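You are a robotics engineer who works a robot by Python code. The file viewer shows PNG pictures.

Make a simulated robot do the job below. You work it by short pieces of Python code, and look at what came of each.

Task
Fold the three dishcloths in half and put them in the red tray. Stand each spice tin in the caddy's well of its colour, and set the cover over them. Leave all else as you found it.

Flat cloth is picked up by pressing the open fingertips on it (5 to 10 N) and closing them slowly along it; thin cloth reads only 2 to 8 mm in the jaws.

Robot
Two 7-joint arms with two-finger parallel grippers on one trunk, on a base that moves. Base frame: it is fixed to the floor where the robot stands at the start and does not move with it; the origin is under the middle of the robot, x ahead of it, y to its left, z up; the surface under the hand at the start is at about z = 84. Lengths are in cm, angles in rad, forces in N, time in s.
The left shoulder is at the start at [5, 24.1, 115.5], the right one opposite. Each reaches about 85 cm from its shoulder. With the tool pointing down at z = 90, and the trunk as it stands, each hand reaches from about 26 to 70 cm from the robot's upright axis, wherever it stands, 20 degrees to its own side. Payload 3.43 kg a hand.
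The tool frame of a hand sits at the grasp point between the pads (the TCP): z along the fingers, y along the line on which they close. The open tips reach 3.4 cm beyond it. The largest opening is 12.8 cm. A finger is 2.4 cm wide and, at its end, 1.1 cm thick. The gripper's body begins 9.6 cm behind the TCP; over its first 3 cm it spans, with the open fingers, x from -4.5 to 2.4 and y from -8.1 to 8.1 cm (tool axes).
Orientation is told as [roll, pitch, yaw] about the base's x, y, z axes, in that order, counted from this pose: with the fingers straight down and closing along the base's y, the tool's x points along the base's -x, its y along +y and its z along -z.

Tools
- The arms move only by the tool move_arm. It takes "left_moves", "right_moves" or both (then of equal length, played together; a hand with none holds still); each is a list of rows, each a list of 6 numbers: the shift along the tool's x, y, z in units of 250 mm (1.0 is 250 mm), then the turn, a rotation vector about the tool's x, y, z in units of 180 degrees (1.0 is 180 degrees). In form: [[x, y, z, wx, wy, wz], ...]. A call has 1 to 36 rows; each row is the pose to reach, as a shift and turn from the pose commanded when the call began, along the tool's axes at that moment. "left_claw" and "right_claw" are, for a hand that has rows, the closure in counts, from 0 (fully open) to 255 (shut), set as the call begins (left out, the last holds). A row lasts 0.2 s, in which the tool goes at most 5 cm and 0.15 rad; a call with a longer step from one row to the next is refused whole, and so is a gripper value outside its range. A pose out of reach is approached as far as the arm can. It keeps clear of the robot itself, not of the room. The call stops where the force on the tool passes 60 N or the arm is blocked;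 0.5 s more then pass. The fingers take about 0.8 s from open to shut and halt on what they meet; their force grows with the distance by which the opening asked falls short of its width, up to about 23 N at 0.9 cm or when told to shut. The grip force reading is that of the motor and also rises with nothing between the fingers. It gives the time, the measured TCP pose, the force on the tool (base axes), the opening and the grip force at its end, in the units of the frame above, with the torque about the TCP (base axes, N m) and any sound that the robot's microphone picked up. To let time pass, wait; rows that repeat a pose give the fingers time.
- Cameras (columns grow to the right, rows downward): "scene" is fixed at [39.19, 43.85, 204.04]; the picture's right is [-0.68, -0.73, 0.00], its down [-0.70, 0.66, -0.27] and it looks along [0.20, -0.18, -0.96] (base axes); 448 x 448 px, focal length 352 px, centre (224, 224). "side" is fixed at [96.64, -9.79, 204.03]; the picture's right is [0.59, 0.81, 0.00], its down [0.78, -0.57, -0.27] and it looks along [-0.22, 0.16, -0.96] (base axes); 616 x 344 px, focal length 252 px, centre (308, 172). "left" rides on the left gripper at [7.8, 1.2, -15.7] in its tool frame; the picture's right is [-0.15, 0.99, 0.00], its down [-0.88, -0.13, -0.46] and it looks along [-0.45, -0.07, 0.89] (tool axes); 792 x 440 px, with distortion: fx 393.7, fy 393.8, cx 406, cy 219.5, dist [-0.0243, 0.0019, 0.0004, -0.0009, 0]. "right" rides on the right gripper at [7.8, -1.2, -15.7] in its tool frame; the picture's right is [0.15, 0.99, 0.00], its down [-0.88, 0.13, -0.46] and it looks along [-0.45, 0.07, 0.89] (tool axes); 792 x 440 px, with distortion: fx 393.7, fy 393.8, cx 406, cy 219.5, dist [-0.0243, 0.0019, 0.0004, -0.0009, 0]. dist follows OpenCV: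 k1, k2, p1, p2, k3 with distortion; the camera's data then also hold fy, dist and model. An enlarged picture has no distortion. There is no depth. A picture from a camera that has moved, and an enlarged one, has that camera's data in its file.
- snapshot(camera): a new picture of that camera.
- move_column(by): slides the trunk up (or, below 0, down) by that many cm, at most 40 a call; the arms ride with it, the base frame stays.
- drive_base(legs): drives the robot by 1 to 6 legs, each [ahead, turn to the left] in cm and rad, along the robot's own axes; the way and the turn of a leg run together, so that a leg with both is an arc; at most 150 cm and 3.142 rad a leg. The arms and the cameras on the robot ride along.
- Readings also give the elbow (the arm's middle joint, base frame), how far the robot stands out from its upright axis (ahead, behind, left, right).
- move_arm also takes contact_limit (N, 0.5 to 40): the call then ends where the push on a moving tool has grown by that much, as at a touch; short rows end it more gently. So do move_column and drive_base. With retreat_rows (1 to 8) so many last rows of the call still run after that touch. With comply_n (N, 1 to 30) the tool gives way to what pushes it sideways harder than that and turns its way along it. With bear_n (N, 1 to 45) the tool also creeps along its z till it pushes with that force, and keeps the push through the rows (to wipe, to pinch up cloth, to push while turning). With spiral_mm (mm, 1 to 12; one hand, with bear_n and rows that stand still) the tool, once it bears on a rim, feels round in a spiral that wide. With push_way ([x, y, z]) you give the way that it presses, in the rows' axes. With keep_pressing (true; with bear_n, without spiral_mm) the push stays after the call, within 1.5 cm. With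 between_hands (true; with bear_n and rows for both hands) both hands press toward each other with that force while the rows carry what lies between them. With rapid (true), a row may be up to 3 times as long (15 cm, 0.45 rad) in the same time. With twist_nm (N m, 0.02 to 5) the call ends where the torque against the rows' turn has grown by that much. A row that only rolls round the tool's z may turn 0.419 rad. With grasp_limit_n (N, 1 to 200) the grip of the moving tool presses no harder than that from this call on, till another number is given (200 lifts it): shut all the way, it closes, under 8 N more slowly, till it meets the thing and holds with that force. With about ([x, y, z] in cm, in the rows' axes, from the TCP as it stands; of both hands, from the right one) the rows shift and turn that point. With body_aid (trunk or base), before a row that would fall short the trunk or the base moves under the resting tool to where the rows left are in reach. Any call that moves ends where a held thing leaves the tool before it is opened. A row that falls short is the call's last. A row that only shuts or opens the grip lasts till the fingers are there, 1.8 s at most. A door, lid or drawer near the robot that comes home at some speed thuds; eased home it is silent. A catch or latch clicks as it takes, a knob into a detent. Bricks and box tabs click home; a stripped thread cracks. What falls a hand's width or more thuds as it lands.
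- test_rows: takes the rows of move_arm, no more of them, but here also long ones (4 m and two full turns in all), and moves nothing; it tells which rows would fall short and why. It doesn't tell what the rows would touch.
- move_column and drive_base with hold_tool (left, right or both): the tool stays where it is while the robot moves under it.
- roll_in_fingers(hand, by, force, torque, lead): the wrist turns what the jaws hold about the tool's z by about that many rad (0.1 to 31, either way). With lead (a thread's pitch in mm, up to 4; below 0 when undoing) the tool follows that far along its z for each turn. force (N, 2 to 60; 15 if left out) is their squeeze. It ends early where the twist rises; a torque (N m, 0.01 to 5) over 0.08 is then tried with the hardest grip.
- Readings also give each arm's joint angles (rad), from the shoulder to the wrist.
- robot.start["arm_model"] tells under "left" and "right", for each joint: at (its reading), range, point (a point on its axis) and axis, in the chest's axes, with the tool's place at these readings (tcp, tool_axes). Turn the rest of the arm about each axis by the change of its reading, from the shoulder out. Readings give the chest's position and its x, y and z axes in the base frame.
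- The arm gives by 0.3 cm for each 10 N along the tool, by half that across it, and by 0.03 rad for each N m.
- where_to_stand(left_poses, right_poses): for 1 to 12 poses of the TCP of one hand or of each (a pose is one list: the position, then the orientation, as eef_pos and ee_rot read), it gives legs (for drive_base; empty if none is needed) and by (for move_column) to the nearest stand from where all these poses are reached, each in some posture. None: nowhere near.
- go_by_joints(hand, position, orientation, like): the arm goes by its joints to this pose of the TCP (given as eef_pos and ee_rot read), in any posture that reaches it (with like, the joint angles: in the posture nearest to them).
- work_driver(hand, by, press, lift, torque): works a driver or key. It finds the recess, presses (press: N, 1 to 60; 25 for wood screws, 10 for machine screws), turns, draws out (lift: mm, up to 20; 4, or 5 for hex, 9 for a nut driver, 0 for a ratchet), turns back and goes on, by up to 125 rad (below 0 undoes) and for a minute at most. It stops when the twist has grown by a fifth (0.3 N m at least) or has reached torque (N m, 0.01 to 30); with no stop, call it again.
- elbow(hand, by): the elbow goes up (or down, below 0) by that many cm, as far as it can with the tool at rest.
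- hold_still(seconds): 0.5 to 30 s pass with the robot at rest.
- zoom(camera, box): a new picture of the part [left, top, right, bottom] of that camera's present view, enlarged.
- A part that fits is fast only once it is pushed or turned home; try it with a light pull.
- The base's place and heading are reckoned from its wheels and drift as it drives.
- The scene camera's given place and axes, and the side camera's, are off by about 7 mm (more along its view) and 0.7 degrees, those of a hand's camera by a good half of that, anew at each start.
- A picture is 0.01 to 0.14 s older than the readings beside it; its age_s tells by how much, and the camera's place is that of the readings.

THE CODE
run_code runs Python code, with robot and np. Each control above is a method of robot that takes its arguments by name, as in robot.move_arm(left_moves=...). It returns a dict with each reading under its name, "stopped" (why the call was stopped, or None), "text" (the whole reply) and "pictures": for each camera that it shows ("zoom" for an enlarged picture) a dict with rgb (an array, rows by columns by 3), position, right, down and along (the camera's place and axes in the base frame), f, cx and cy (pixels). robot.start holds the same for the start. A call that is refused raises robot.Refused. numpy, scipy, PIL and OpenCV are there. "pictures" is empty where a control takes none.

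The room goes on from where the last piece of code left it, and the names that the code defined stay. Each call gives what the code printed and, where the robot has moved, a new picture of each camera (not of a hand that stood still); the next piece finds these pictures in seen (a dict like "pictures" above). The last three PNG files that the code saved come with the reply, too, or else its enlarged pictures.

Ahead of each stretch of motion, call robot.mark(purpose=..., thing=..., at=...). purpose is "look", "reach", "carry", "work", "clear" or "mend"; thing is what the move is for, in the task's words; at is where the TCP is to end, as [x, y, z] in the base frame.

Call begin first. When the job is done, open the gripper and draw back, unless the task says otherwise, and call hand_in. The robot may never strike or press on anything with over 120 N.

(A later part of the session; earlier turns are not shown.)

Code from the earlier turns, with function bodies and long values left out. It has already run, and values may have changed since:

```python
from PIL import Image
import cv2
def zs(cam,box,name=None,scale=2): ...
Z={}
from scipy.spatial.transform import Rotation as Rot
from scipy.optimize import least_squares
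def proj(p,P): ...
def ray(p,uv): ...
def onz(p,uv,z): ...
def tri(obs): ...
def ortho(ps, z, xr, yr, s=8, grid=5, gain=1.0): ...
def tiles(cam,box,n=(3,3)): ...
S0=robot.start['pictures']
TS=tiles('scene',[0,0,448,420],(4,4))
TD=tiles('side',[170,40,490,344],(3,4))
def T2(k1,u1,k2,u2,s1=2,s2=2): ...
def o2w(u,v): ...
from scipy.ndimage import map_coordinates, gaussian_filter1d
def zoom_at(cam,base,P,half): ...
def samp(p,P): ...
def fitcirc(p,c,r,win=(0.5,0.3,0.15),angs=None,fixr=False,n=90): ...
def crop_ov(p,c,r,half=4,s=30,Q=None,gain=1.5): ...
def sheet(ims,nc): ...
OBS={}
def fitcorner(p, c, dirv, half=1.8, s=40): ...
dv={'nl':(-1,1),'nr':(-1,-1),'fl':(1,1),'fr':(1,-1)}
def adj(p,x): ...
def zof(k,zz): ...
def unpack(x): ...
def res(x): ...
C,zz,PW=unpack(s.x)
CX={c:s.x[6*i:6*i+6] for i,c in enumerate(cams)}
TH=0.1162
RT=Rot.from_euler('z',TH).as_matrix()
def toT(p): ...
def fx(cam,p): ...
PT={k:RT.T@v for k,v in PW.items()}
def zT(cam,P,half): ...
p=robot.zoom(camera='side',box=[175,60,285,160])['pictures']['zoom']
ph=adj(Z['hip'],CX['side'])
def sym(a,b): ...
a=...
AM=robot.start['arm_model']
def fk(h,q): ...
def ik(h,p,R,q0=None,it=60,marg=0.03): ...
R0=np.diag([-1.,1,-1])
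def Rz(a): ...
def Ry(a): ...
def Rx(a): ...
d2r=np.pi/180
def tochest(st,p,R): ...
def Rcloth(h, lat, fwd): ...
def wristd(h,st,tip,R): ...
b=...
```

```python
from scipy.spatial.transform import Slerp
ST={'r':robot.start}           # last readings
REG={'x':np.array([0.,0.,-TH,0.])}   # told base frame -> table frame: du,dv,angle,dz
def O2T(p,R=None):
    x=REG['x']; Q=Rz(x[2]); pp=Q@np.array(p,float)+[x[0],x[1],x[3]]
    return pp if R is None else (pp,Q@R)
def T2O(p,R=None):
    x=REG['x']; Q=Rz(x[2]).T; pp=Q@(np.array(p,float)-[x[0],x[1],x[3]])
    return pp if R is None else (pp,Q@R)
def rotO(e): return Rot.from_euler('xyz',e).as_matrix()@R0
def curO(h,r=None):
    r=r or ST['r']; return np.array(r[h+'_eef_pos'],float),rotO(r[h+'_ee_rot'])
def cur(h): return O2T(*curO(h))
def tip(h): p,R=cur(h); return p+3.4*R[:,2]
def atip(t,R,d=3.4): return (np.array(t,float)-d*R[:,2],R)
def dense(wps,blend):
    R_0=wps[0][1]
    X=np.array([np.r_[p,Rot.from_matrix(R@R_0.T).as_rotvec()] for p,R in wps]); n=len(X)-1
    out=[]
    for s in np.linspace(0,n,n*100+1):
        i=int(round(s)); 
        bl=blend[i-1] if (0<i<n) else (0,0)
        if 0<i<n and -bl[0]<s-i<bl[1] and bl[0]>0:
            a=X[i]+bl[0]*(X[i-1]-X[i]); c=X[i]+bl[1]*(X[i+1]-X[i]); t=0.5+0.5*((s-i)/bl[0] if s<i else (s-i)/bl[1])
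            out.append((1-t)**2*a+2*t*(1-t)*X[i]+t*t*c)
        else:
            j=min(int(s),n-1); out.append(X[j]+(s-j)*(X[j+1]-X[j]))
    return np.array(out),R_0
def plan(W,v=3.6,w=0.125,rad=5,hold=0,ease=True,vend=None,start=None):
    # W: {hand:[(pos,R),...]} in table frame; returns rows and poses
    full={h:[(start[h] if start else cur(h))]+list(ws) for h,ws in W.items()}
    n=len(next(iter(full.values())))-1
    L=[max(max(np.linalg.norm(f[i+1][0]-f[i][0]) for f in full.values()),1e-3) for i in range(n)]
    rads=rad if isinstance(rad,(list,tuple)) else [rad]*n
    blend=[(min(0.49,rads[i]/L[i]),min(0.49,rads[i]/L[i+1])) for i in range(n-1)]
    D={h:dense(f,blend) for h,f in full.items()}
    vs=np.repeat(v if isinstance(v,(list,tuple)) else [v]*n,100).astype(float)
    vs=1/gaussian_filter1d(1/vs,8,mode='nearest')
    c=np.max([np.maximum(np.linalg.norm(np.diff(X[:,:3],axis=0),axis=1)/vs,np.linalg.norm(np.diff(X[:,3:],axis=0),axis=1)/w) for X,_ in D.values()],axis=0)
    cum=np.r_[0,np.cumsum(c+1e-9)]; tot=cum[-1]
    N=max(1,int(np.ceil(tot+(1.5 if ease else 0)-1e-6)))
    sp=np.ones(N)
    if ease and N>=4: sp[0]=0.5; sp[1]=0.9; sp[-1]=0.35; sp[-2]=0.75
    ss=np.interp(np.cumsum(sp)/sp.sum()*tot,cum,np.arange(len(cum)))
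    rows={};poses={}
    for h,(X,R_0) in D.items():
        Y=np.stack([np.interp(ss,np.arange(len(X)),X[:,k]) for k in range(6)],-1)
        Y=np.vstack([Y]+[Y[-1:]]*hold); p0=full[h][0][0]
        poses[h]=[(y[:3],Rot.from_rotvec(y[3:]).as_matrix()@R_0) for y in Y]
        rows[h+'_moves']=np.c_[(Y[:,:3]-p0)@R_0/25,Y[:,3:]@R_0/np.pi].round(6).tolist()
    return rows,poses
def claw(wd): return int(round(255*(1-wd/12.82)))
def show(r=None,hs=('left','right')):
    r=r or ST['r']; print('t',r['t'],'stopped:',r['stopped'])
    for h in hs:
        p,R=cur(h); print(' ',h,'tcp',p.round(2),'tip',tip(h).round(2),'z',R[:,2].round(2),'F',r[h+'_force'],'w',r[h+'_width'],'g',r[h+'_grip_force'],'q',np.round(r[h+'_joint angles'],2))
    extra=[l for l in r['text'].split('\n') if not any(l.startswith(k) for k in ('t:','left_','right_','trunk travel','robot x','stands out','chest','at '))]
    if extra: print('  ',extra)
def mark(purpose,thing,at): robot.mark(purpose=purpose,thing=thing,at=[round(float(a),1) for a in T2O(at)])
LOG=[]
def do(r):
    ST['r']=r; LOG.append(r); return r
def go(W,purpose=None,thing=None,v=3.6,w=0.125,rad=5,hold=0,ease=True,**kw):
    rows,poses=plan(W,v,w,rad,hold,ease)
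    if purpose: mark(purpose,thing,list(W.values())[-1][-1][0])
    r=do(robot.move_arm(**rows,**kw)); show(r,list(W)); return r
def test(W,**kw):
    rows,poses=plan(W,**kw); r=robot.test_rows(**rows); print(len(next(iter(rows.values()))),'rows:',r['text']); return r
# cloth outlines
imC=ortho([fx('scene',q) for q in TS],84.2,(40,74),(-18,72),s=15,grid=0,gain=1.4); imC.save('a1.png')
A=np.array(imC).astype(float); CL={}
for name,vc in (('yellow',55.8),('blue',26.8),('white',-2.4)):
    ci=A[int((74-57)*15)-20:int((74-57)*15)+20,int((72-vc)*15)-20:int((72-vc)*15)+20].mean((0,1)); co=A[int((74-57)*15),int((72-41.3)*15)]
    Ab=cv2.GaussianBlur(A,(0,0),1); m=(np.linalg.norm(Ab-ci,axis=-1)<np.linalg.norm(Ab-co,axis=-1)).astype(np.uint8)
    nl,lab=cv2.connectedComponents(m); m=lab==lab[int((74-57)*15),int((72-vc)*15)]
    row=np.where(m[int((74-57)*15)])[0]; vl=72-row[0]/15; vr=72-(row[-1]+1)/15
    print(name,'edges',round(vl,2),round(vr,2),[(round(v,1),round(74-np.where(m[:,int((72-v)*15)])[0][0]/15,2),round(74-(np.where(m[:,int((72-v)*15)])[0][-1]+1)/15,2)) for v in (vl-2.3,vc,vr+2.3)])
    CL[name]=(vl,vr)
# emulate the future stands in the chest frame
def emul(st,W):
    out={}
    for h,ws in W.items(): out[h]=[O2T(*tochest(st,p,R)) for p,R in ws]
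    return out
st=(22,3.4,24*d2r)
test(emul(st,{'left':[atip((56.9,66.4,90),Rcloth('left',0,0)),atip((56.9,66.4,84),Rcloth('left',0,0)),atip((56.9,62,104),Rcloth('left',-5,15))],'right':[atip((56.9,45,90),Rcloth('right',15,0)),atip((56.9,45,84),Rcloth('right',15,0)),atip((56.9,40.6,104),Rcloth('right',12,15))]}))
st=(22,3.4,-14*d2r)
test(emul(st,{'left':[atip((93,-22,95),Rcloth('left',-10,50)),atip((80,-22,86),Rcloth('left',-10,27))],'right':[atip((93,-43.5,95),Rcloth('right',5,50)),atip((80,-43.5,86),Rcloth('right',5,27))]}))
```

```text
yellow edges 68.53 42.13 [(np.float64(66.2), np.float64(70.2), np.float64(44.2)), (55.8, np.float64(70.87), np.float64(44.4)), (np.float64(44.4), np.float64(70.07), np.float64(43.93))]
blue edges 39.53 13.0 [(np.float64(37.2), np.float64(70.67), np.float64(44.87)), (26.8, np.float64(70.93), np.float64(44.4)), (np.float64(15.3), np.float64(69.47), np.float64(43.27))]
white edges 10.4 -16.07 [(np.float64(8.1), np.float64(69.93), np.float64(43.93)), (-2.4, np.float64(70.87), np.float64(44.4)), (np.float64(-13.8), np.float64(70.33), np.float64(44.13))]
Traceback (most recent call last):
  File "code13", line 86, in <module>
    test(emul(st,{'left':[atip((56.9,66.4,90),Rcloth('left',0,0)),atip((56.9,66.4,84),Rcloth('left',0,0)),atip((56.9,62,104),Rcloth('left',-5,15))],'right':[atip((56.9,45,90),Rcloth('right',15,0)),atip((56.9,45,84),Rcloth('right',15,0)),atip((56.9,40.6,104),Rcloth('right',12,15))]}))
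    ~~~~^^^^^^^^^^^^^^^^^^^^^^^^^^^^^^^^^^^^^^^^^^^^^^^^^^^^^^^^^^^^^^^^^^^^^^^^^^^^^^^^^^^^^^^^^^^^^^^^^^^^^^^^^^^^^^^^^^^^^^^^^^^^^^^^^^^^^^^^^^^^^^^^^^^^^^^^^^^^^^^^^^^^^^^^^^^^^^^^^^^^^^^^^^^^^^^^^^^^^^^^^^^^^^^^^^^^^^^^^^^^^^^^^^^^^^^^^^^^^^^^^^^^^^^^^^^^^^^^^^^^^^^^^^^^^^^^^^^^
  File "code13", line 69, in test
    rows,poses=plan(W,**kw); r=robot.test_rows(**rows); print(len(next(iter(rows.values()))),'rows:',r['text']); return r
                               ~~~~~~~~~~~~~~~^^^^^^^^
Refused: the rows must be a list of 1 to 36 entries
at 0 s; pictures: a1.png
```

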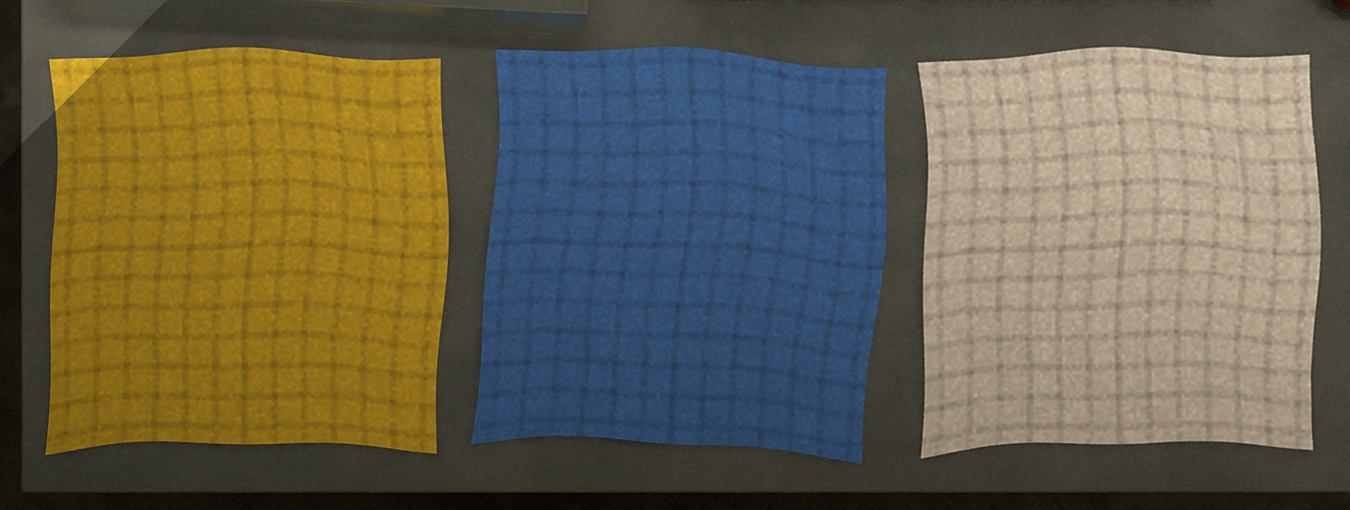

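```python
st=(22,3.4,24*d2r)
test(emul(st,{'left':[atip((57.1,66.2,90),Rcloth('left',0,0)),atip((57.1,66.2,84),Rcloth('left',0,0)),atip((57,62,104),Rcloth('left',-5,15))],'right':[atip((57,44.5,90),Rcloth('right',15,0)),atip((57,44.5,84),Rcloth('right',15,0)),atip((57,40.3,104),Rcloth('right',12,15))]}),v=8,w=0.25)
st=(22,3.4,-14*d2r)
test(emul(st,{'left':[atip((93,-22,95),Rcloth('left',-10,50)),atip((80,-22,86),Rcloth('left',-10,27))],'right':[atip((93,-43.7,95),Rcloth('right',5,50)),atip((80,-43.7,86),Rcloth('right',5,27))]}),v=8,w=0.25)
for h,t,R in (('left',(93,-22,95),Rcloth('left',-10,50)),('right',(93,-43.7,95),Rcloth('right',5,50)),('left',(80,-22,86),Rcloth('left',-10,27)),('right',(80,-43.7,86),Rcloth('right',5,27))):
    q,e,er=ik(h,*tochest(st,*atip(t,R))); print(h,wristd(h,st,t,R).round(1),q.round(2),round(e,2))
```

```text
21 rows: left hand would fall short: row 9, 10, 11, 12, 13, 14, 15, 16, 17, 18, 19, 20, 21 (row 9: the arm is stretched; short by 5.9 cm and 0.052 rad; no clear posture reaches the last pose from here; with body_aid the robot looks for a place from which the rows are in reach)
right hand would fall short: row 8, 9, 10, 11, 12, 13, 14, 15, 16, 17, 18, 19, 20, 21 (row 8: the arm would meet the robot's body; short by 2.2 cm and 0.035 rad; no clear posture reaches the last pose from here; with body_aid the robot looks for a place from which the rows are in reach)
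20 rows: left hand would fall short: row 9, 10, 11, 12, 13, 14, 15, 16, 17, 18, 19, 20 (row 9: the arm is stretched; short by 5.7 cm and 0.087 rad; no clear posture reaches the last pose from here; with body_aid the robot looks for a place from which the rows are in reach)
right hand would fall short: row 8, 9, 10, 11, 12, 13, 14, 15, 16, 17, 18, 19, 20 (row 8: joint 7 at its end (1 is at the shoulder); short by 2.5 cm and 0.035 rad; no clear posture reaches the last pose from here; with body_aid the robot looks for a place from which the rows are in reach)
left 58.7 [ 1.54 -0.24 -1.66  0.69 -2.34  1.05 -0.22] 0.0
right 57.2 [ 1.47  0.62 -1.45  0.86 -1.52  0.69 -1.7 ] 0.0
left 55.8 [ 1.53 -0.17 -1.73  0.97 -1.97  1.18 -0.11] 0.0
right 53.2 [ 1.48  0.81 -1.6   1.16 -1.54  0.98 -1.5 ] 0.01
at 0 s; pictures: scene, side
```

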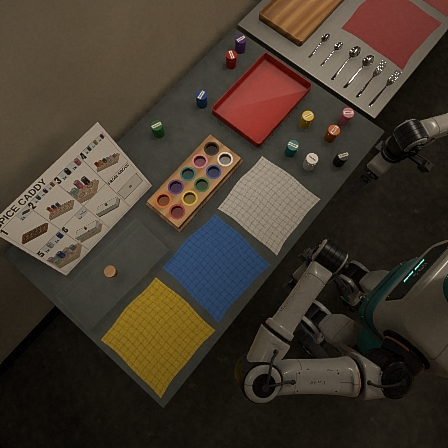

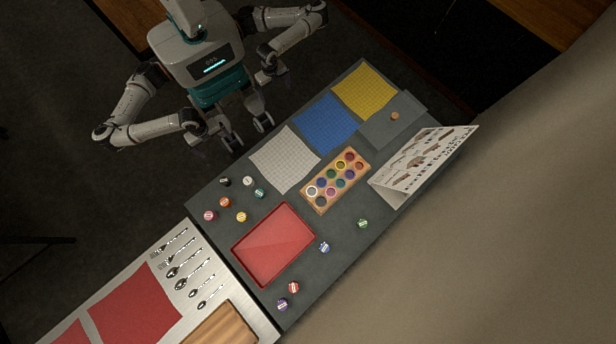

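```python
def emul(st,W):
    out={}
    for h,ws in W.items():
        out[h]=[]
        for p,R in ws:
            a,b=tochest(st,p,R); out[h].append(O2T(a+[0,0,115.45],b))
    return out
st=(22,3.4,24*d2r)
test(emul(st,{'left':[atip((57.1,66.2,90),Rcloth('left',0,0)),atip((57.1,66.2,84),Rcloth('left',0,0)),atip((57,62,104),Rcloth('left',-5,15))],'right':[atip((57,44.5,90),Rcloth('right',15,0)),atip((57,44.5,84),Rcloth('right',15,0)),atip((57,40.3,104),Rcloth('right',12,15))]}),v=8,w=0.25)
for hd in (-14,-18,-22):
    st=(22,3.4,hd*d2r)
    test(emul(st,{'left':[atip((93,-22,95),Rcloth('left',-10,50)),atip((80,-22,86),Rcloth('left',-10,27))],'right':[atip((93,-43.7,95),Rcloth('right',5,50)),atip((80,-43.7,86),Rcloth('right',5,27))]}),v=8,w=0.25)
```

```text
13 rows: right hand would fall short: row 9, 10, 11, 12, 13 (row 9: the arm would meet the robot's body; short by 1.2 cm and 0.052 rad; no clear posture reaches the last pose from here; it does with the tool turned by [0.227, 0.105, 0.087] rad about the base axes; with body_aid the robot looks for a place from which the rows are in reach)
11 rows: every row is in reach
11 rows: every row is in reach
12 rows: every row is in reach
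at 0 s; pictures: scene, side
```

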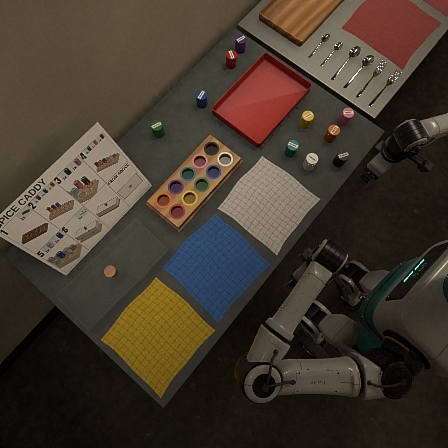

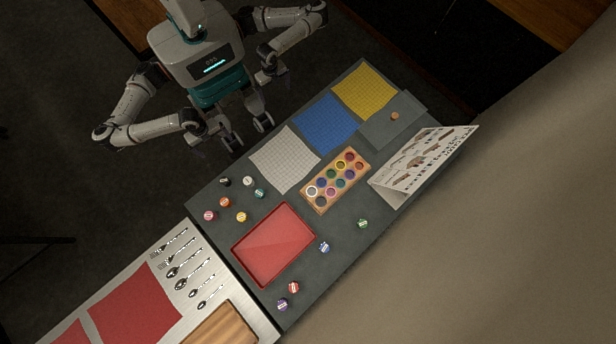

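```python
def tshort(W,**kw):
    rows,poses=plan(W,**kw); r=robot.test_rows(**rows); return r['text'][:260].replace('\n',' | ')
for v0,hd in ((3.4,28),(3.4,32),(5,28),(5,31),(5,34),(6,30)):
    st=(22,v0,hd*d2r)
    print(v0,hd,round(wristd('left',st,(57.1,66.2,84),Rcloth('left',0,0)),1),tshort(emul(st,{'left':[atip((57.1,66.2,90),Rcloth('left',0,0)),atip((57.1,66.2,84),Rcloth('left',0,0)),atip((57,63,103),Rcloth('left',-3,10))],'right':[atip((57,44.5,90),Rcloth('right',17,0)),atip((57,44.5,84),Rcloth('right',17,0)),atip((57,41.3,103),Rcloth('right',15,10))]}),v=8,w=0.25))
for hd in (-16,-10,-4,2,8):
    st=(22,5,hd*d2r)
    print('blue',hd,tshort(emul(st,{'left':[atip((57.7,37.2,90),Rcloth('left',-5,0)),atip((57.7,37.2,84),Rcloth('left',-5,0)),atip((57,35,103),Rcloth('left',-5,10))],'right':[atip((56.4,15.3,90),Rcloth('right',12,0)),atip((56.4,15.3,84),Rcloth('right',12,0)),atip((57,13.3,103),Rcloth('right',12,10))]}),v=8,w=0.25))
for v0,hd in ((5,-14),(5,-17),(6,-16)):
    st=(22,v0,hd*d2r)
    print('tray',v0,hd,tshort(emul(st,{'left':[atip((93,-22,95),Rcloth('left',-10,50)),atip((80,-22,86),Rcloth('left',-10,27))],'right':[atip((93,-43.7,95),Rcloth('right',5,50)),atip((80,-43.7,86),Rcloth('right',5,27))]}),v=8,w=0.25))
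```

```text
3.4 28 57.6 every row is in reach
3.4 32 59.2 every row is in reach
5 28 56.5 every row is in reach
5 31 57.7 every row is in reach
5 34 58.9 every row is in reach
6 30 56.7 every row is in reach
blue -16 every row is in reach
blue -10 every row is in reach
blue -4 every row is in reach
blue 2 every row is in reach
blue 8 every row is in reach
tray 5 -14 every row is in reach
tray 5 -17 every row is in reach
tray 6 -16 every row is in reach
at 0 s; pictures: scene, side
```

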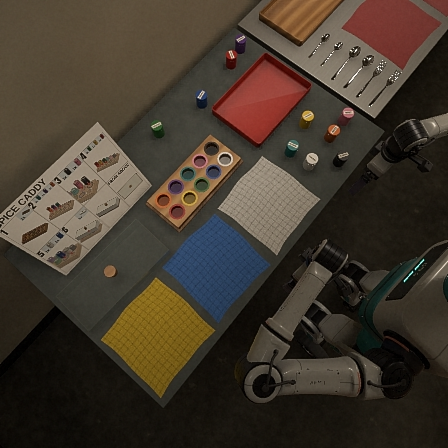

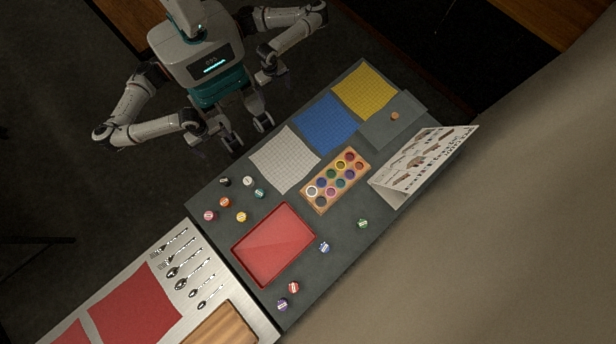

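```python
mark('reach','yellow dishcloth',(43,35,102.8))
r=do(robot.drive_base(legs=[[22.7,0.622]]))
print(r['text']); show()
```

```text
t: 2.4
left_eef_pos: [38.01, 40.12, 102.72]
left_ee_rot: [0.0, 0.002, 0.625]
left_force: [0.2, -0.2, -0.2]
left_ft_torque: [-0.1, -0.09, 0.03]
left_width: 12.82
left_grip_force: 0.1
left_joint angles: [1.876, 0.848, -1.501, 2.21, -1.227, 1.686, -1.751]
left_elbow: [15.3, 59.4, 122.2]
right_eef_pos: [64.47, 14.7, 102.97]
right_ee_rot: [0.0, 0.0, 0.623]
right_force: [0.5, 0.7, -0.5]
right_ft_torque: [-0.07, 0.05, 0.0]
right_width: 12.82
right_grip_force: 0.0
right_joint angles: [1.862, 0.827, -1.55, 1.979, -1.293, 1.707, -1.967]
right_elbow: [69.3, -14.6, 122.0]
trunk travel left (down, up): [-32.6, 7.5]
robot x, y, heading: [21.23, 6.43, 0.621]
stands out: [44.0, 28.0, 52.0, 52.0]
chest position: [21.14, 6.87, 115.45]
chest axes: [[0.8117, 0.584, -0.0002], [-0.584, 0.8117, 0.0], [0.0002, 0.0002, 1.0]]
t 2.4 stopped: None
  left tcp [ 42.41  35.44 102.72] tip [42.4  35.44 99.32] z [-0. -0. -1.] F [0.2, -0.2, -0.2] w 12.82 g 0.1 q [ 1.88  0.85 -1.5   2.21 -1.23  1.69 -1.75]
  right tcp [ 65.74   7.13 102.97] tip [65.74  7.13 99.57] z [ 0.  0. -1.] F [0.5, 0.7, -0.5] w 12.82 g 0.0 q [ 1.86  0.83 -1.55  1.98 -1.29  1.71 -1.97]
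at 2 s; pictures: scene, right, left, side
```

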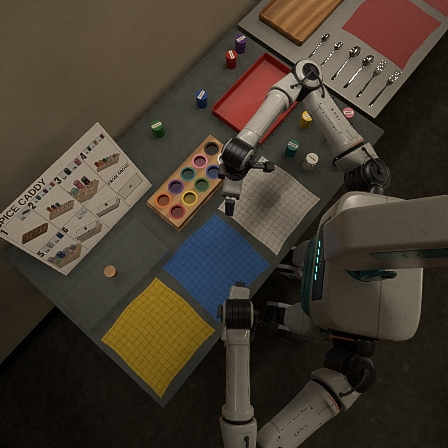

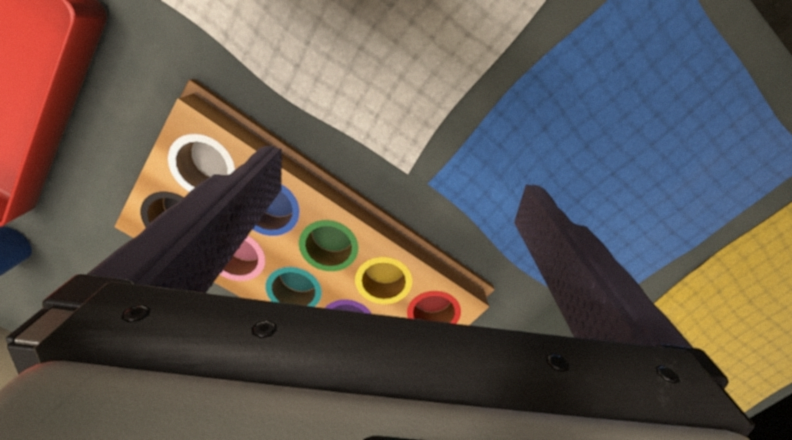

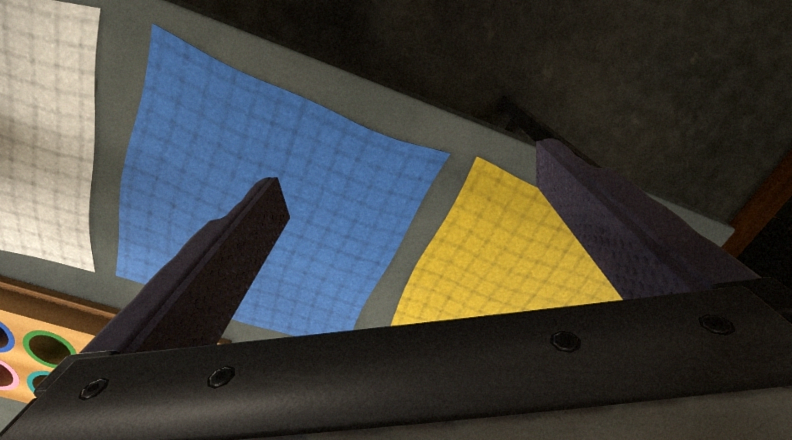

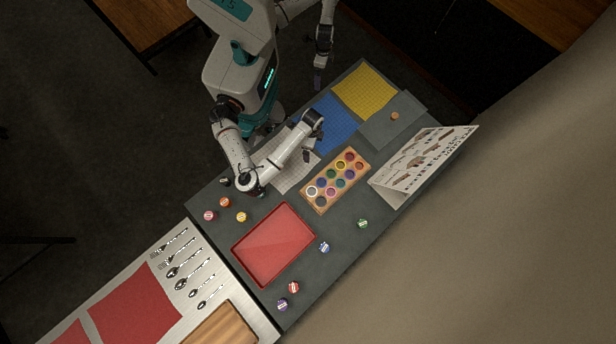

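```python
HOBS=[]; CAL={'left':np.zeros(6),'right':np.zeros(6),'stand':{0:np.array([0,0,-TH]),1:np.array([0,0,-TH])},'dz':0.,'s':1.}; STAND=[1]
PC=np.array([70.,10,86])
def mount(p,x):
    q=dict(p); B=np.stack([p['right'],p['down'],p['along']],1); U,_,Vt=np.linalg.svd(B); B=U@Vt
    q['position']=p['position']+B@x[:3]; B=B@Rot.from_rotvec(x[3:]).as_matrix()
    q['right'],q['down'],q['along']=B.T; return q
def hT(h,p,sid=None,cal=None):
    cal=cal or CAL; x=cal['stand'][STAND[0] if sid is None else sid]; q=mount(p,cal[h]); Q=Rz(x[2])
    q['position']=Q@q['position']+[x[0],x[1],cal['dz']]
    for k in ('right','down','along'): q[k]=Q@q[k]
    return q
def PS(P,cal=None): return PC+(np.array(P)-PC)*(cal or CAL)['s']   # measured table point -> true-scale table point
def slim(p): return {k:v for k,v in p.items() if k!='rgb'}
for k,uv in OBS.items():
    if k[2] in ('left','right'): HOBS.append((k[2],0,slim(S0[k[2]]),k[:2],PT[k[:2]].copy(),uv,1.0))
EXTRA=[]
def solve(verbose=True):
    sids=sorted(CAL['stand'])
    def un(x): return {'left':x[:6],'right':x[6:12],'dz':x[12],'s':1+x[13],'stand':{s:x[14+3*i:17+3*i] for i,s in enumerate(sids)}}
    def f(x):
        c=un(x); r=[]
        for h,sid,p,k,P,uv,sg in HOBS: r+=list((proj(hT(h,p,sid,c),PS(P,c))[0]-uv)/sg)
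        for g in EXTRA: r+=list(g(c))
        for h in ('left','right'): r+=list(c[h][:3]/[0.25,0.25,0.45])+list(c[h][3:]/np.radians(0.3))
        r+=[c['dz']/0.5,x[13]/0.005]
        for i,s in enumerate(sids): r+=list((c['stand'][s]-(c['stand'][sids[i-1]] if i else [0,0,-TH]))/([1.5,1.5,0.04] if i else [0.5,0.5,0.005]))
        return np.array(r)
    x0=np.r_[CAL['left'],CAL['right'],CAL['dz'],CAL['s']-1,np.concatenate([CAL['stand'][s] for s in sids])]
    s=least_squares(f,x0,loss='soft_l1',x_scale='jac'); CAL.update(un(s.x)); sd=np.sqrt(np.diag(np.linalg.inv(s.jac.T@s.jac)))
    REG['x']=np.r_[CAL['stand'][STAND[0]],CAL['dz']]
    if verbose:
        for i,h in enumerate(('left','right')): print(h,CAL[h][:3].round(2),np.degrees(CAL[h][3:]).round(2),'sd',sd[6*i:6*i+3].round(2))
        print('dz',round(CAL['dz'],2),'+-',sd[12].round(2),'s',round(CAL['s'],4),'stand',{k:(v[:2].round(2).tolist(),round(np.degrees(v[2]+TH),2)) for k,v in list(CAL['stand'].items())[-3:]},'sd',sd[-3:].round(3))
        rr=s.fun[:2*len(HOBS)].reshape(-1,2); print('rms',np.sqrt((rr**2).mean()).round(2),'worst',[(HOBS[i][0],HOBS[i][1],HOBS[i][3],rr[i].round(1).tolist()) for i in np.argsort(-np.linalg.norm(rr,axis=1))[:4]])
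RW=2.80
def obs(h,p,keys,sg=1.0,win=(0.3,0.15,0.1),angs=None):
    q=hT(h,p); ims=[]
    for k in keys:
        P=PS(PT[k])
        if k[0]=='cor': c=fitcorner(q,P,dv[k[1][2:]],half=1.6); r=0.1;e=0
        else: c,r,e,Q=fitcirc(q,P,RW if k[0]=='well' else 2.09,win=win,angs=(angs or {}).get(k))
        if not np.isfinite(c).all(): print(k,'failed'); continue
        print(h,k,(c-P)[:2].round(2),round(r,2),round(e,3)); ims.append(crop_ov(q,c,r,half=3.5,s=20,gain=1.2))
        HOBS.append((h,STAND[0],slim(p),k,PT[k].copy(),proj(q,c)[0],sg))
    return ims
def rough(h,p,pairs):
    for k,uv in pairs: HOBS.append((h,STAND[0],slim(p),k,PT[k].copy(),np.array(uv,float),2.0))
n0=len(HOBS); P1=dict(seen)
rough('right',P1['right'],[(('cor','w_fl'),(409,174)),(('cor','b_fr'),(430,182)),(('well','green'),(328,245)),(('well','red'),(434,311))])
rough('left',P1['left'],[(('cor','w_nl'),(100,8)),(('cor','b_nr'),(153,25)),(('cor','b_nl'),(448,153)),(('cor','w_fl'),(94,272))])
solve(); del HOBS[n0:]
ims=obs('right',P1['right'],[('cor','w_fl'),('cor','b_fr'),('well','green'),('well','yellow'),('well','white'),('well','teal'),('well','red')])
ims+=obs('left',P1['left'],[('cor',k) for k in ('w_nl','b_nr','b_nl','w_fl','b_fr','y_nr')]+[('well','green')])
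solve(); sheet(ims,7).save('a1.png')
```

```text
left [0.03 0.12 0.51] [-0.12 -0.23 -0.08] sd [0.2  0.23 0.44]
right [ 0.02 -0.14 -0.74] [ 0.13  0.09 -0.21] sd [0.2  0.24 0.44]
dz 0.02 +- 0.37 s 0.9998 stand {0: ([-0.07, 0.06], np.float64(0.02)), 1: ([0.53, 0.0], np.float64(0.47))} sd [0.287 0.42  0.006]
rms 0.42 worst [('left', 1, ('cor', 'b_nr'), [-0.6, -1.0]), ('left', 1, ('cor', 'b_nl'), [1.1, 0.4]), ('right', 1, ('cor', 'b_fr'), [-1.0, 0.5]), ('right', 1, ('cor', 'w_fl'), [-0.4, -0.5])]
right ('cor', 'w_fl') [0.15 0.06] 0.1 0
right ('cor', 'b_fr') [0.15 0.03] 0.1 0
right ('well', 'green') [0.11 0.07] 2.76 0.011
right ('well', 'yellow') [0.12 0.08] 2.81 0.01
right ('well', 'white') [0.16 0.12] 2.82 0.013
right ('well', 'teal') [0.1 0.1] 2.73 0.016
right ('well', 'red') [0.11 0.08] 2.77 0.016
left ('cor', 'w_nl') [ 0.04 -0.01] 0.1 0
left ('cor', 'b_nr') [ 0.02 -0.  ] 0.1 0
left ('cor', 'b_nl') [-0.    0.01] 0.1 0
left ('cor', 'w_fl') [0.07 0.02] 0.1 0
left ('cor', 'b_fr') [0.05 0.05] 0.1 0
left ('cor', 'y_nr') [-0.03  0.  ] 0.1 0
left ('well', 'green') [0.08 0.05] 2.81 0.023
left [-0.01  0.14  0.53] [-0.14 -0.17 -0.12] sd [0.19 0.23 0.44]
right [ 0.06 -0.15 -0.76] [ 0.13  0.04 -0.2 ] sd [0.2  0.24 0.44]
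dz 0.03 +- 0.38 s 1.0003 stand {0: ([-0.09, 0.04], np.float64(0.04)), 1: ([0.38, 0.12], np.float64(0.32))} sd [0.263 0.294 0.004]
rms 0.17 worst [('right', 0, ('cor', 'w_nr'), [-0.2, -0.5]), ('right', 1, ('cor', 'b_fr'), [0.4, -0.0]), ('left', 0, ('cor', 'b_nr'), [0.3, 0.1]), ('left', 0, ('cor', 'y_nr'), [-0.3, -0.0])]
at 2 s; pictures: a1.png
```

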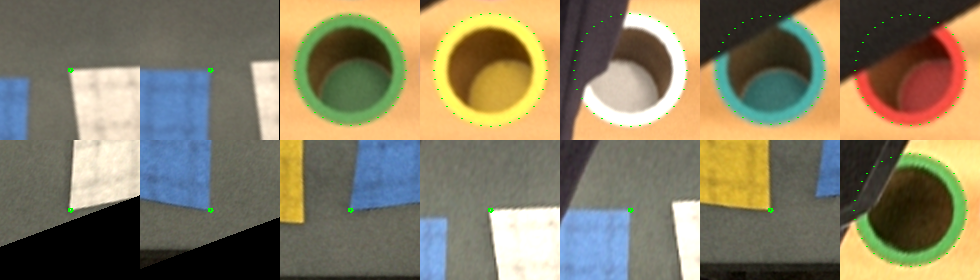

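```python
RL=Rcloth('left',-2,0); RR=Rcloth('right',15,0)
pl=np.array([57.1,66.2,84.]); pr=np.array([56.95,44.4,84.])
def Rmid(Ra,Rb,t): return Rot.from_rotvec(t*Rot.from_matrix(Rb@Ra.T).as_rotvec()).as_matrix()@Ra
W={'left':[atip(pl-RL[:,2]*9+[-1,-2,0],Rmid(cur('left')[1],RL,0.85)),atip(pl-RL[:,2]*2.5,RL)],'right':[atip(pr-RR[:,2]*9+[0,-3,0],Rmid(cur('right')[1],RR,0.85)),atip(pr-RR[:,2]*2.5,RR)]}
r=test(W,w=0.135)
if 'every row' in r['text']:
    go(W,'reach','yellow dishcloth',w=0.135,left_claw=claw(5),right_claw=claw(5))
```

```text
18 rows: every row is in reach
t 6.5 stopped: None
  left tcp [57.1  66.39 89.9 ] tip [57.11 66.26 86.5 ] z [ 0.   -0.04 -1.  ] F [-0.7, -0.5, -0.7] w 5.0 g 0.0 q [ 1.57  0.63 -1.65  0.8  -1.48  1.52 -1.92]
  right tcp [56.99 42.87 89.73] tip [56.99 43.75 86.45] z [-0.    0.26 -0.97] F [0.4, 1.0, 0.1] w 5.0 g 0.2 q [ 1.64 -0.18 -1.77  1.1  -1.47  1.15  0.22]
   ["left joints allow a turn about the tool's z of: [1.047, -4.887]", "right joints allow a turn about the tool's z of: [2.793, -3.142]"]
at 6 s; pictures: scene, right, left, side
```

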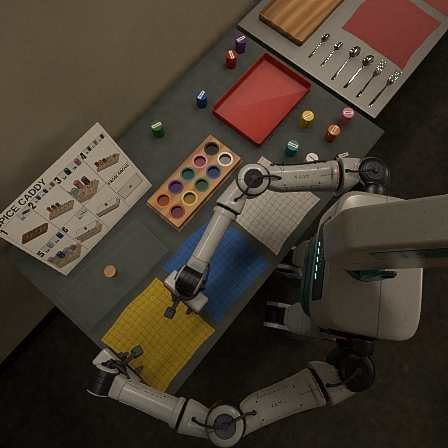

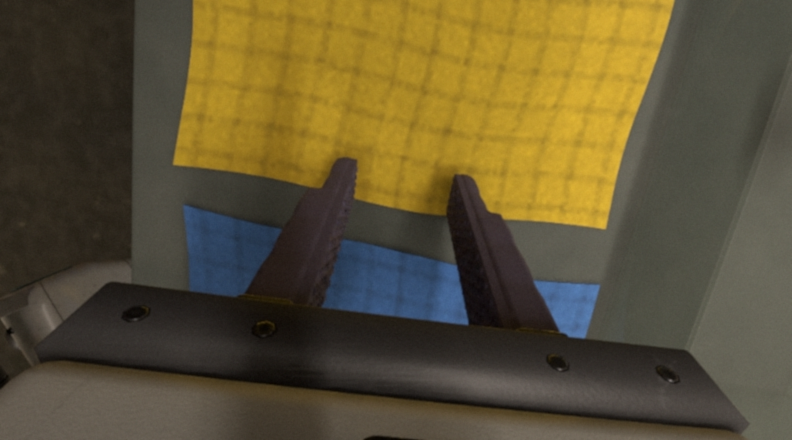

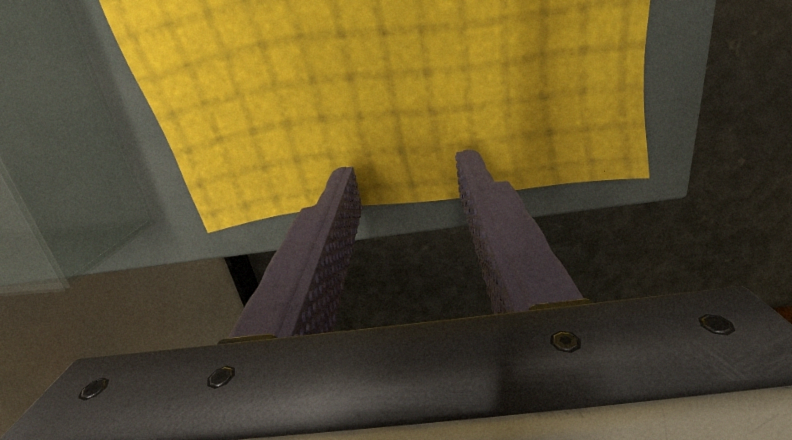

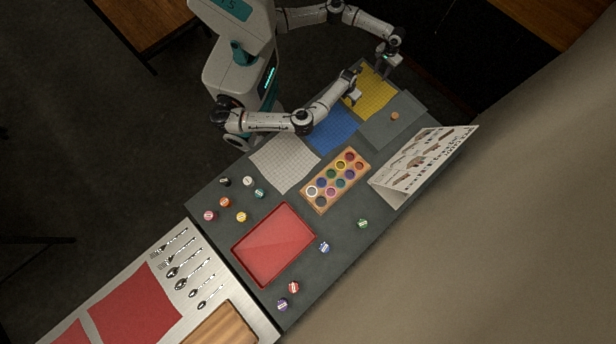

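```python
P2=dict(seen)
ims=obs('right',P2['right'],[('cor','y_nr'),('cor','y_fr'),('cor','b_nl')])
ims+=obs('left',P2['left'],[('cor','y_nl'),('cor','y_fl'),('cor','t_nl')])
solve(); sheet(ims,7).save('a1.png'); show()
for h in ('left','right'):
    p,R=cur(h); q=hT(h,P2[h])
    print(h,proj(q,[p+R@[x,y,3.4] for y in (-2.5,2.5) for x in (0.6,0,-0.6)]).round(1).tolist())
def big(p,box,s=4,name='a2.png',g=0.7):
    l,t,r,b=box; a=(255*(p['rgb'][t:b,l:r]/255)**g).astype(np.uint8); im=Image.fromarray(a).resize(((r-l)*s,(b-t)*s),Image.LANCZOS)
    if name: im.save(name)
    return im
sheet([big(P2[h],(290,130,530,260),5,None) for h in ('left','right')],1).save('a2.png')
```

```text
right ('cor', 'y_nr') [-0.1   0.24] 0.1 0
right ('cor', 'y_fr') [-0.02  0.29] 0.1 0
right ('cor', 'b_nl') [-0.11  0.31] 0.1 0
left ('cor', 'y_nl') [-0.07 -0.13] 0.1 0
left ('cor', 'y_fl') [-0.08 -0.1 ] 0.1 0
left ('cor', 't_nl') [-0.11 -0.11] 0.1 0
left [-0.04  0.27  0.66] [-0.09 -0.09 -0.28] sd [0.1  0.16 0.34]
right [ 0.11  0.04 -0.59] [ 0.11  0.1  -0.37] sd [0.1  0.15 0.35]
dz 0.03 +- 0.36 s 0.998 stand {0: ([-0.19, 0.17], np.float64(-0.14)), 1: ([0.2, 0.2], np.float64(0.09))} sd [0.083 0.096 0.002]
rms 0.22 worst [('right', 1, ('cor', 'b_nl'), [0.0, 0.9]), ('right', 0, ('cor', 'w_nr'), [-0.2, -0.5]), ('left', 0, ('cor', 'b_nr'), [0.4, 0.1]), ('right', 1, ('cor', 'b_fr'), [0.4, -0.0])]
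t 6.5 stopped: None
  left tcp [57.18 66.24 89.9 ] tip [57.19 66.11 86.5 ] z [ 0.   -0.04 -1.  ] F [-0.7, -0.5, -0.7] w 5.0 g 0.0 q [ 1.57  0.63 -1.65  0.8  -1.48  1.52 -1.92]
  right tcp [56.97 42.72 89.73] tip [56.98 43.61 86.45] z [ 0.    0.26 -0.97] F [0.4, 1.0, 0.1] w 5.0 g 0.2 q [ 1.64 -0.18 -1.77  1.1  -1.47  1.15  0.22]
   ["left joints allow a turn about the tool's z of: [1.047, -4.887]", "right joints allow a turn about the tool's z of: [2.793, -3.142]"]
left [[357.5, 173.9], [359.8, 184.9], [362.0, 195.5], [456.2, 160.7], [457.3, 172.0], [458.2, 183.0]]
right [[356.0, 170.9], [354.9, 181.5], [353.8, 191.7], [449.1, 184.5], [446.9, 194.7], [444.7, 204.7]]
at 6 s; pictures: a1.png, a2.png
```

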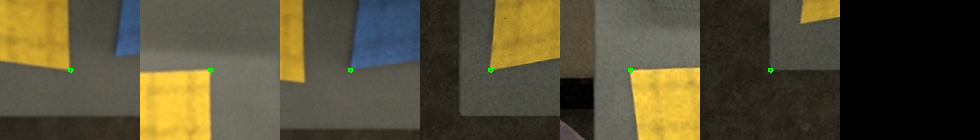

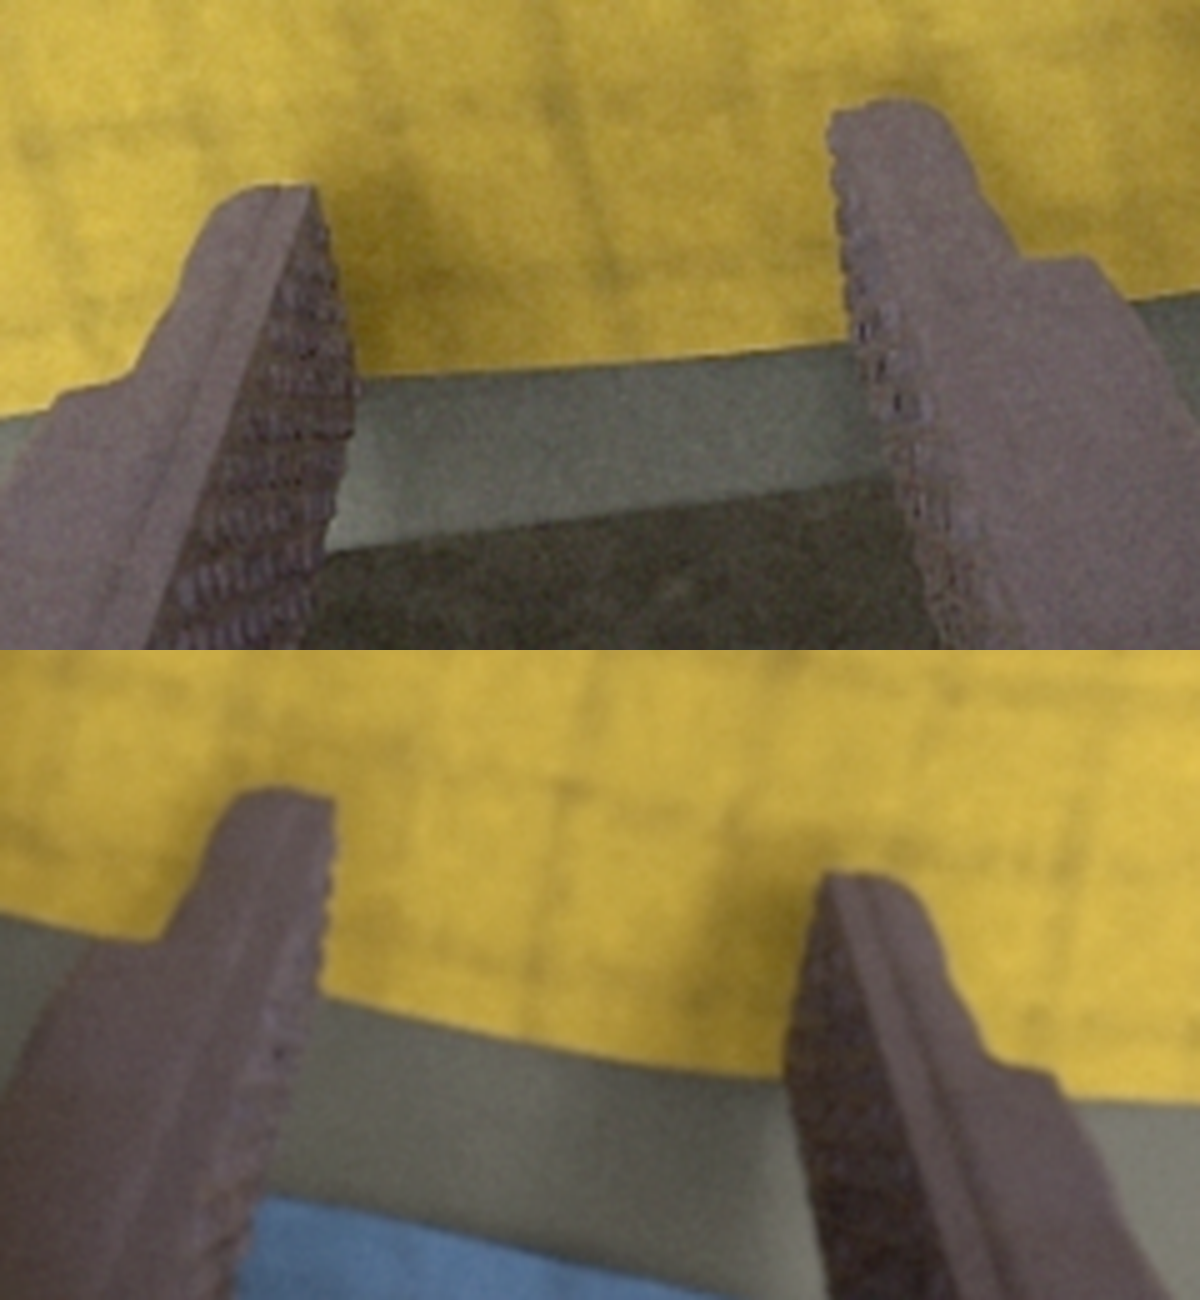

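```python
RL=Rcloth('left',-1,0); RR=Rcloth('right',12,0)
W={'left':[atip([57.1,66.2,84.6],RL)],'right':[atip([56.95,44.7,84.85],RR)]}
print(tshort({'left':[atip([57.1,66.2,83.7],RL)],'right':[atip([56.95,44.9,83.9],RR)]}))
r=test(W,v=1.0)
if 'every row' in r['text']:
    go(W,'reach','yellow dishcloth',v=1.0)
    Z6=[0,0,0,0,0,0]
    r=do(robot.move_arm(left_moves=[Z6]*4,right_moves=[Z6]*4,bear_n=7)); show()
```

```text
every row is in reach
4 rows: every row is in reach
t 7.8 stopped: None
  left tcp [57.12 66.3  87.96] tip [57.12 66.24 84.56] z [ 0.   -0.02 -1.  ] F [-1.1, 0.2, 0.2] w 5.0 g 0.1 q [ 1.54  0.63 -1.66  0.82 -1.5   1.48 -1.89]
  right tcp [56.92 44.   88.18] tip [56.92 44.71 84.85] z [-0.    0.21 -0.98] F [0.2, 0.4, 0.0] w 5.0 g 0.1 q [ 1.59 -0.28 -1.78  0.92 -1.45  1.2   0.13]
   ["left joints allow a turn about the tool's z of: [1.047, -4.887]", "right joints allow a turn about the tool's z of: [2.793, -3.142]"]
t 8.7 stopped: None
  left tcp [57.11 66.24 87.6 ] tip [57.12 66.19 84.2 ] z [ 0.   -0.01 -1.  ] F [-0.4, -0.4, 6.8] w 5.0 g 0.0 q [ 1.53  0.63 -1.66  0.82 -1.5   1.47 -1.89]
  right tcp [56.89 44.11 87.77] tip [56.89 44.83 84.45] z [ 0.    0.21 -0.98] F [0.1, -1.3, 7.7] w 5.0 g 0.0 q [ 1.58 -0.29 -1.78  0.9  -1.45  1.2   0.12]
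   ["left joints allow a turn about the tool's z of: [1.047, -4.887]", "right joints allow a turn about the tool's z of: [2.793, -2.967]"]
at 9 s; pictures: scene, right, left, side
```

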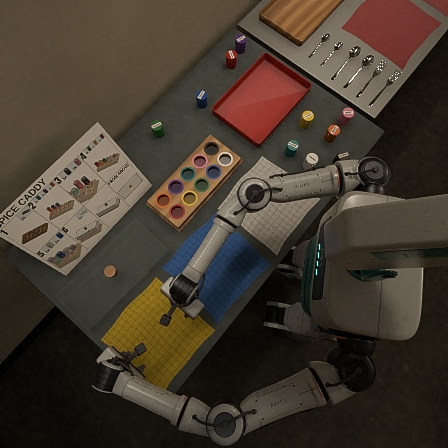

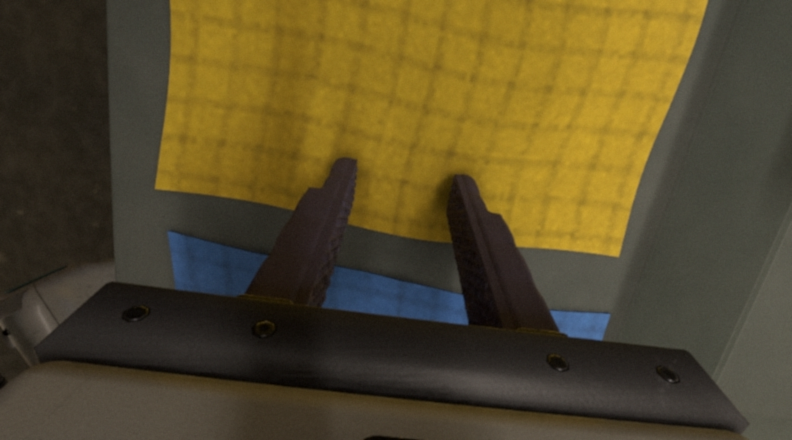

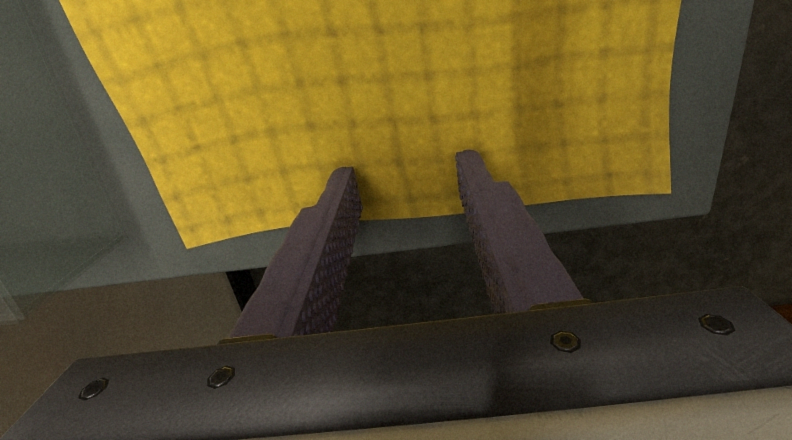

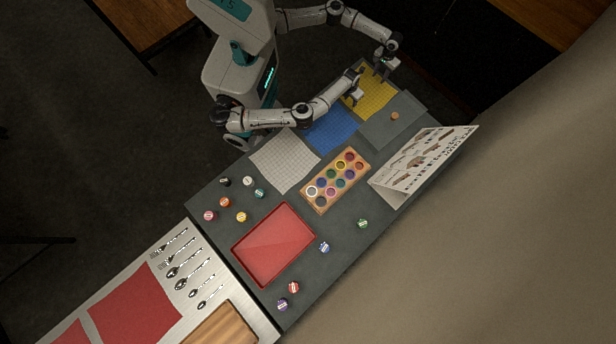

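```python
mark('work','yellow dishcloth',cur('right')[0])
r=do(robot.move_arm(left_moves=[Z6]*7,right_moves=[Z6]*7,bear_n=7,left_claw=255,right_claw=255,grasp_limit_n=7.5)); show()
```

```text
t 14.7 stopped: None
  left tcp [57.17 66.21 87.59] tip [57.18 66.18 84.19] z [ 0.   -0.01 -1.  ] F [0.3, -0.2, 6.9] w 0.29 g 8.0 q [ 1.53  0.63 -1.66  0.82 -1.51  1.47 -1.88]
  right tcp [56.78 44.24 87.77] tip [56.77 44.94 84.44] z [-0.    0.2  -0.98] F [-0.6, -0.5, 6.7] w 0.29 g 7.7 q [ 1.58 -0.3  -1.78  0.88 -1.44  1.21  0.11]
   ["left joints allow a turn about the tool's z of: [1.047, -4.887]", "right joints allow a turn about the tool's z of: [2.793, -2.967]"]
at 15 s; pictures: scene, right, left, side
```

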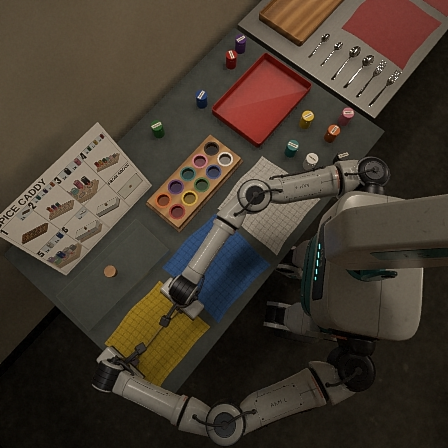

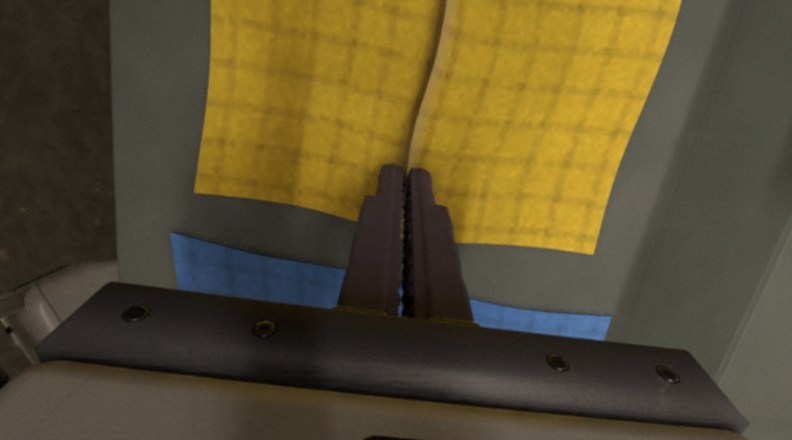

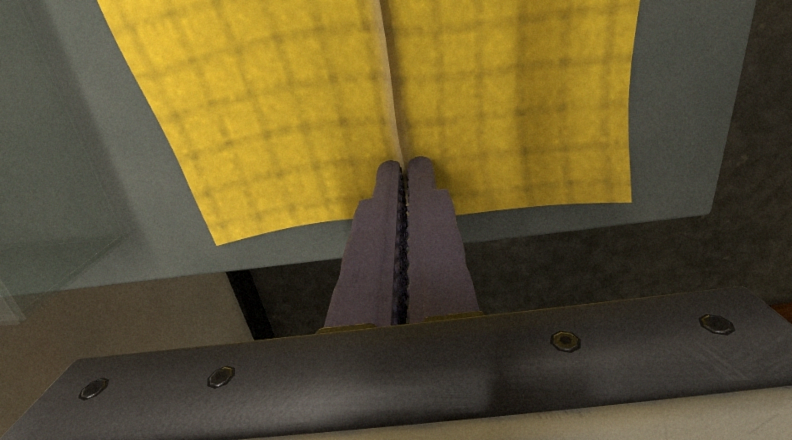

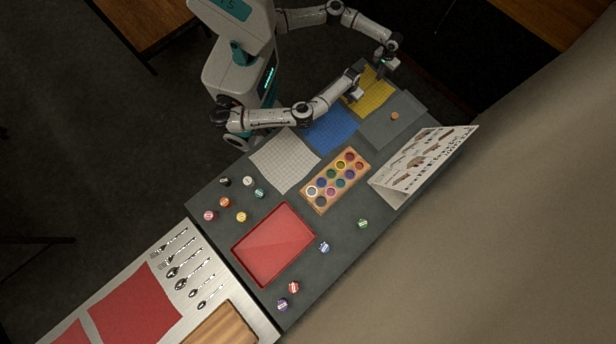

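```python
P3=dict(seen)
for h,uvs in (('left',[(217,244),(631,202)]),('right',[(195,192),(594,254)])):
    print(h,onz(hT(h,P3[h]),uvs,84.2).round(2).tolist(),tip(h).round(2))
def pair(c,yaw,sep,latl,latr,fwd):
    Q=Rz(yaw*d2r); c=np.array(c,float)
    return atip(c+Q@[0,sep/2,0],Q@Rcloth('left',latl,fwd)),atip(c-Q@[0,sep/2,0]+[0,0,0.15],Q@Rcloth('right',latr,fwd))
def pairs(L): return {'left':[a for a,b in L],'right':[b for a,b in L]}
SEP=21.4
c0=(tip('left')+tip('right'))/2
W=pairs([pair([c0[0],c0[1],97.5],0,SEP,-2,12,0),pair([65,33,104.5],22,SEP,-7,9,15)])
r=test(W,v=[1.8,3.0],rad=3)
if 'every row' in r['text']:
    go(W,'work','yellow dishcloth',v=[1.8,3.0],rad=3,grasp_limit_n=15)
```

```text
left [[68.23, 68.55, 84.2], [45.77, 69.05, 84.2]] [57.18 66.18 84.19]
right [[45.79, 43.05, 84.2], [68.44, 42.7, 84.2]] [56.77 44.94 84.44]
18 rows: every row is in reach
t 18.8 stopped: None
  left tcp [ 60.09  43.01 107.44] tip [ 61.04  42.95 104.18] z [ 0.28 -0.02 -0.96] F [1.0, -0.6, -0.8] w 0.29 g 12.8 q [ 1.86  0.68 -1.5   1.66 -1.44  1.54 -0.72]
  right tcp [ 68.44  22.22 107.4 ] tip [ 69.05  23.04 104.16] z [ 0.18  0.24 -0.95] F [-0.1, 1.7, 0.4] w 0.25 g 13.0 q [ 1.97  0.51 -1.62  1.73 -1.42  1.45 -0.24]
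   ["left joints allow a turn about the tool's z of: [2.269, -3.665]", "right joints allow a turn about the tool's z of: [3.316, -2.618]"]
at 19 s; pictures: scene, right, left, side
```

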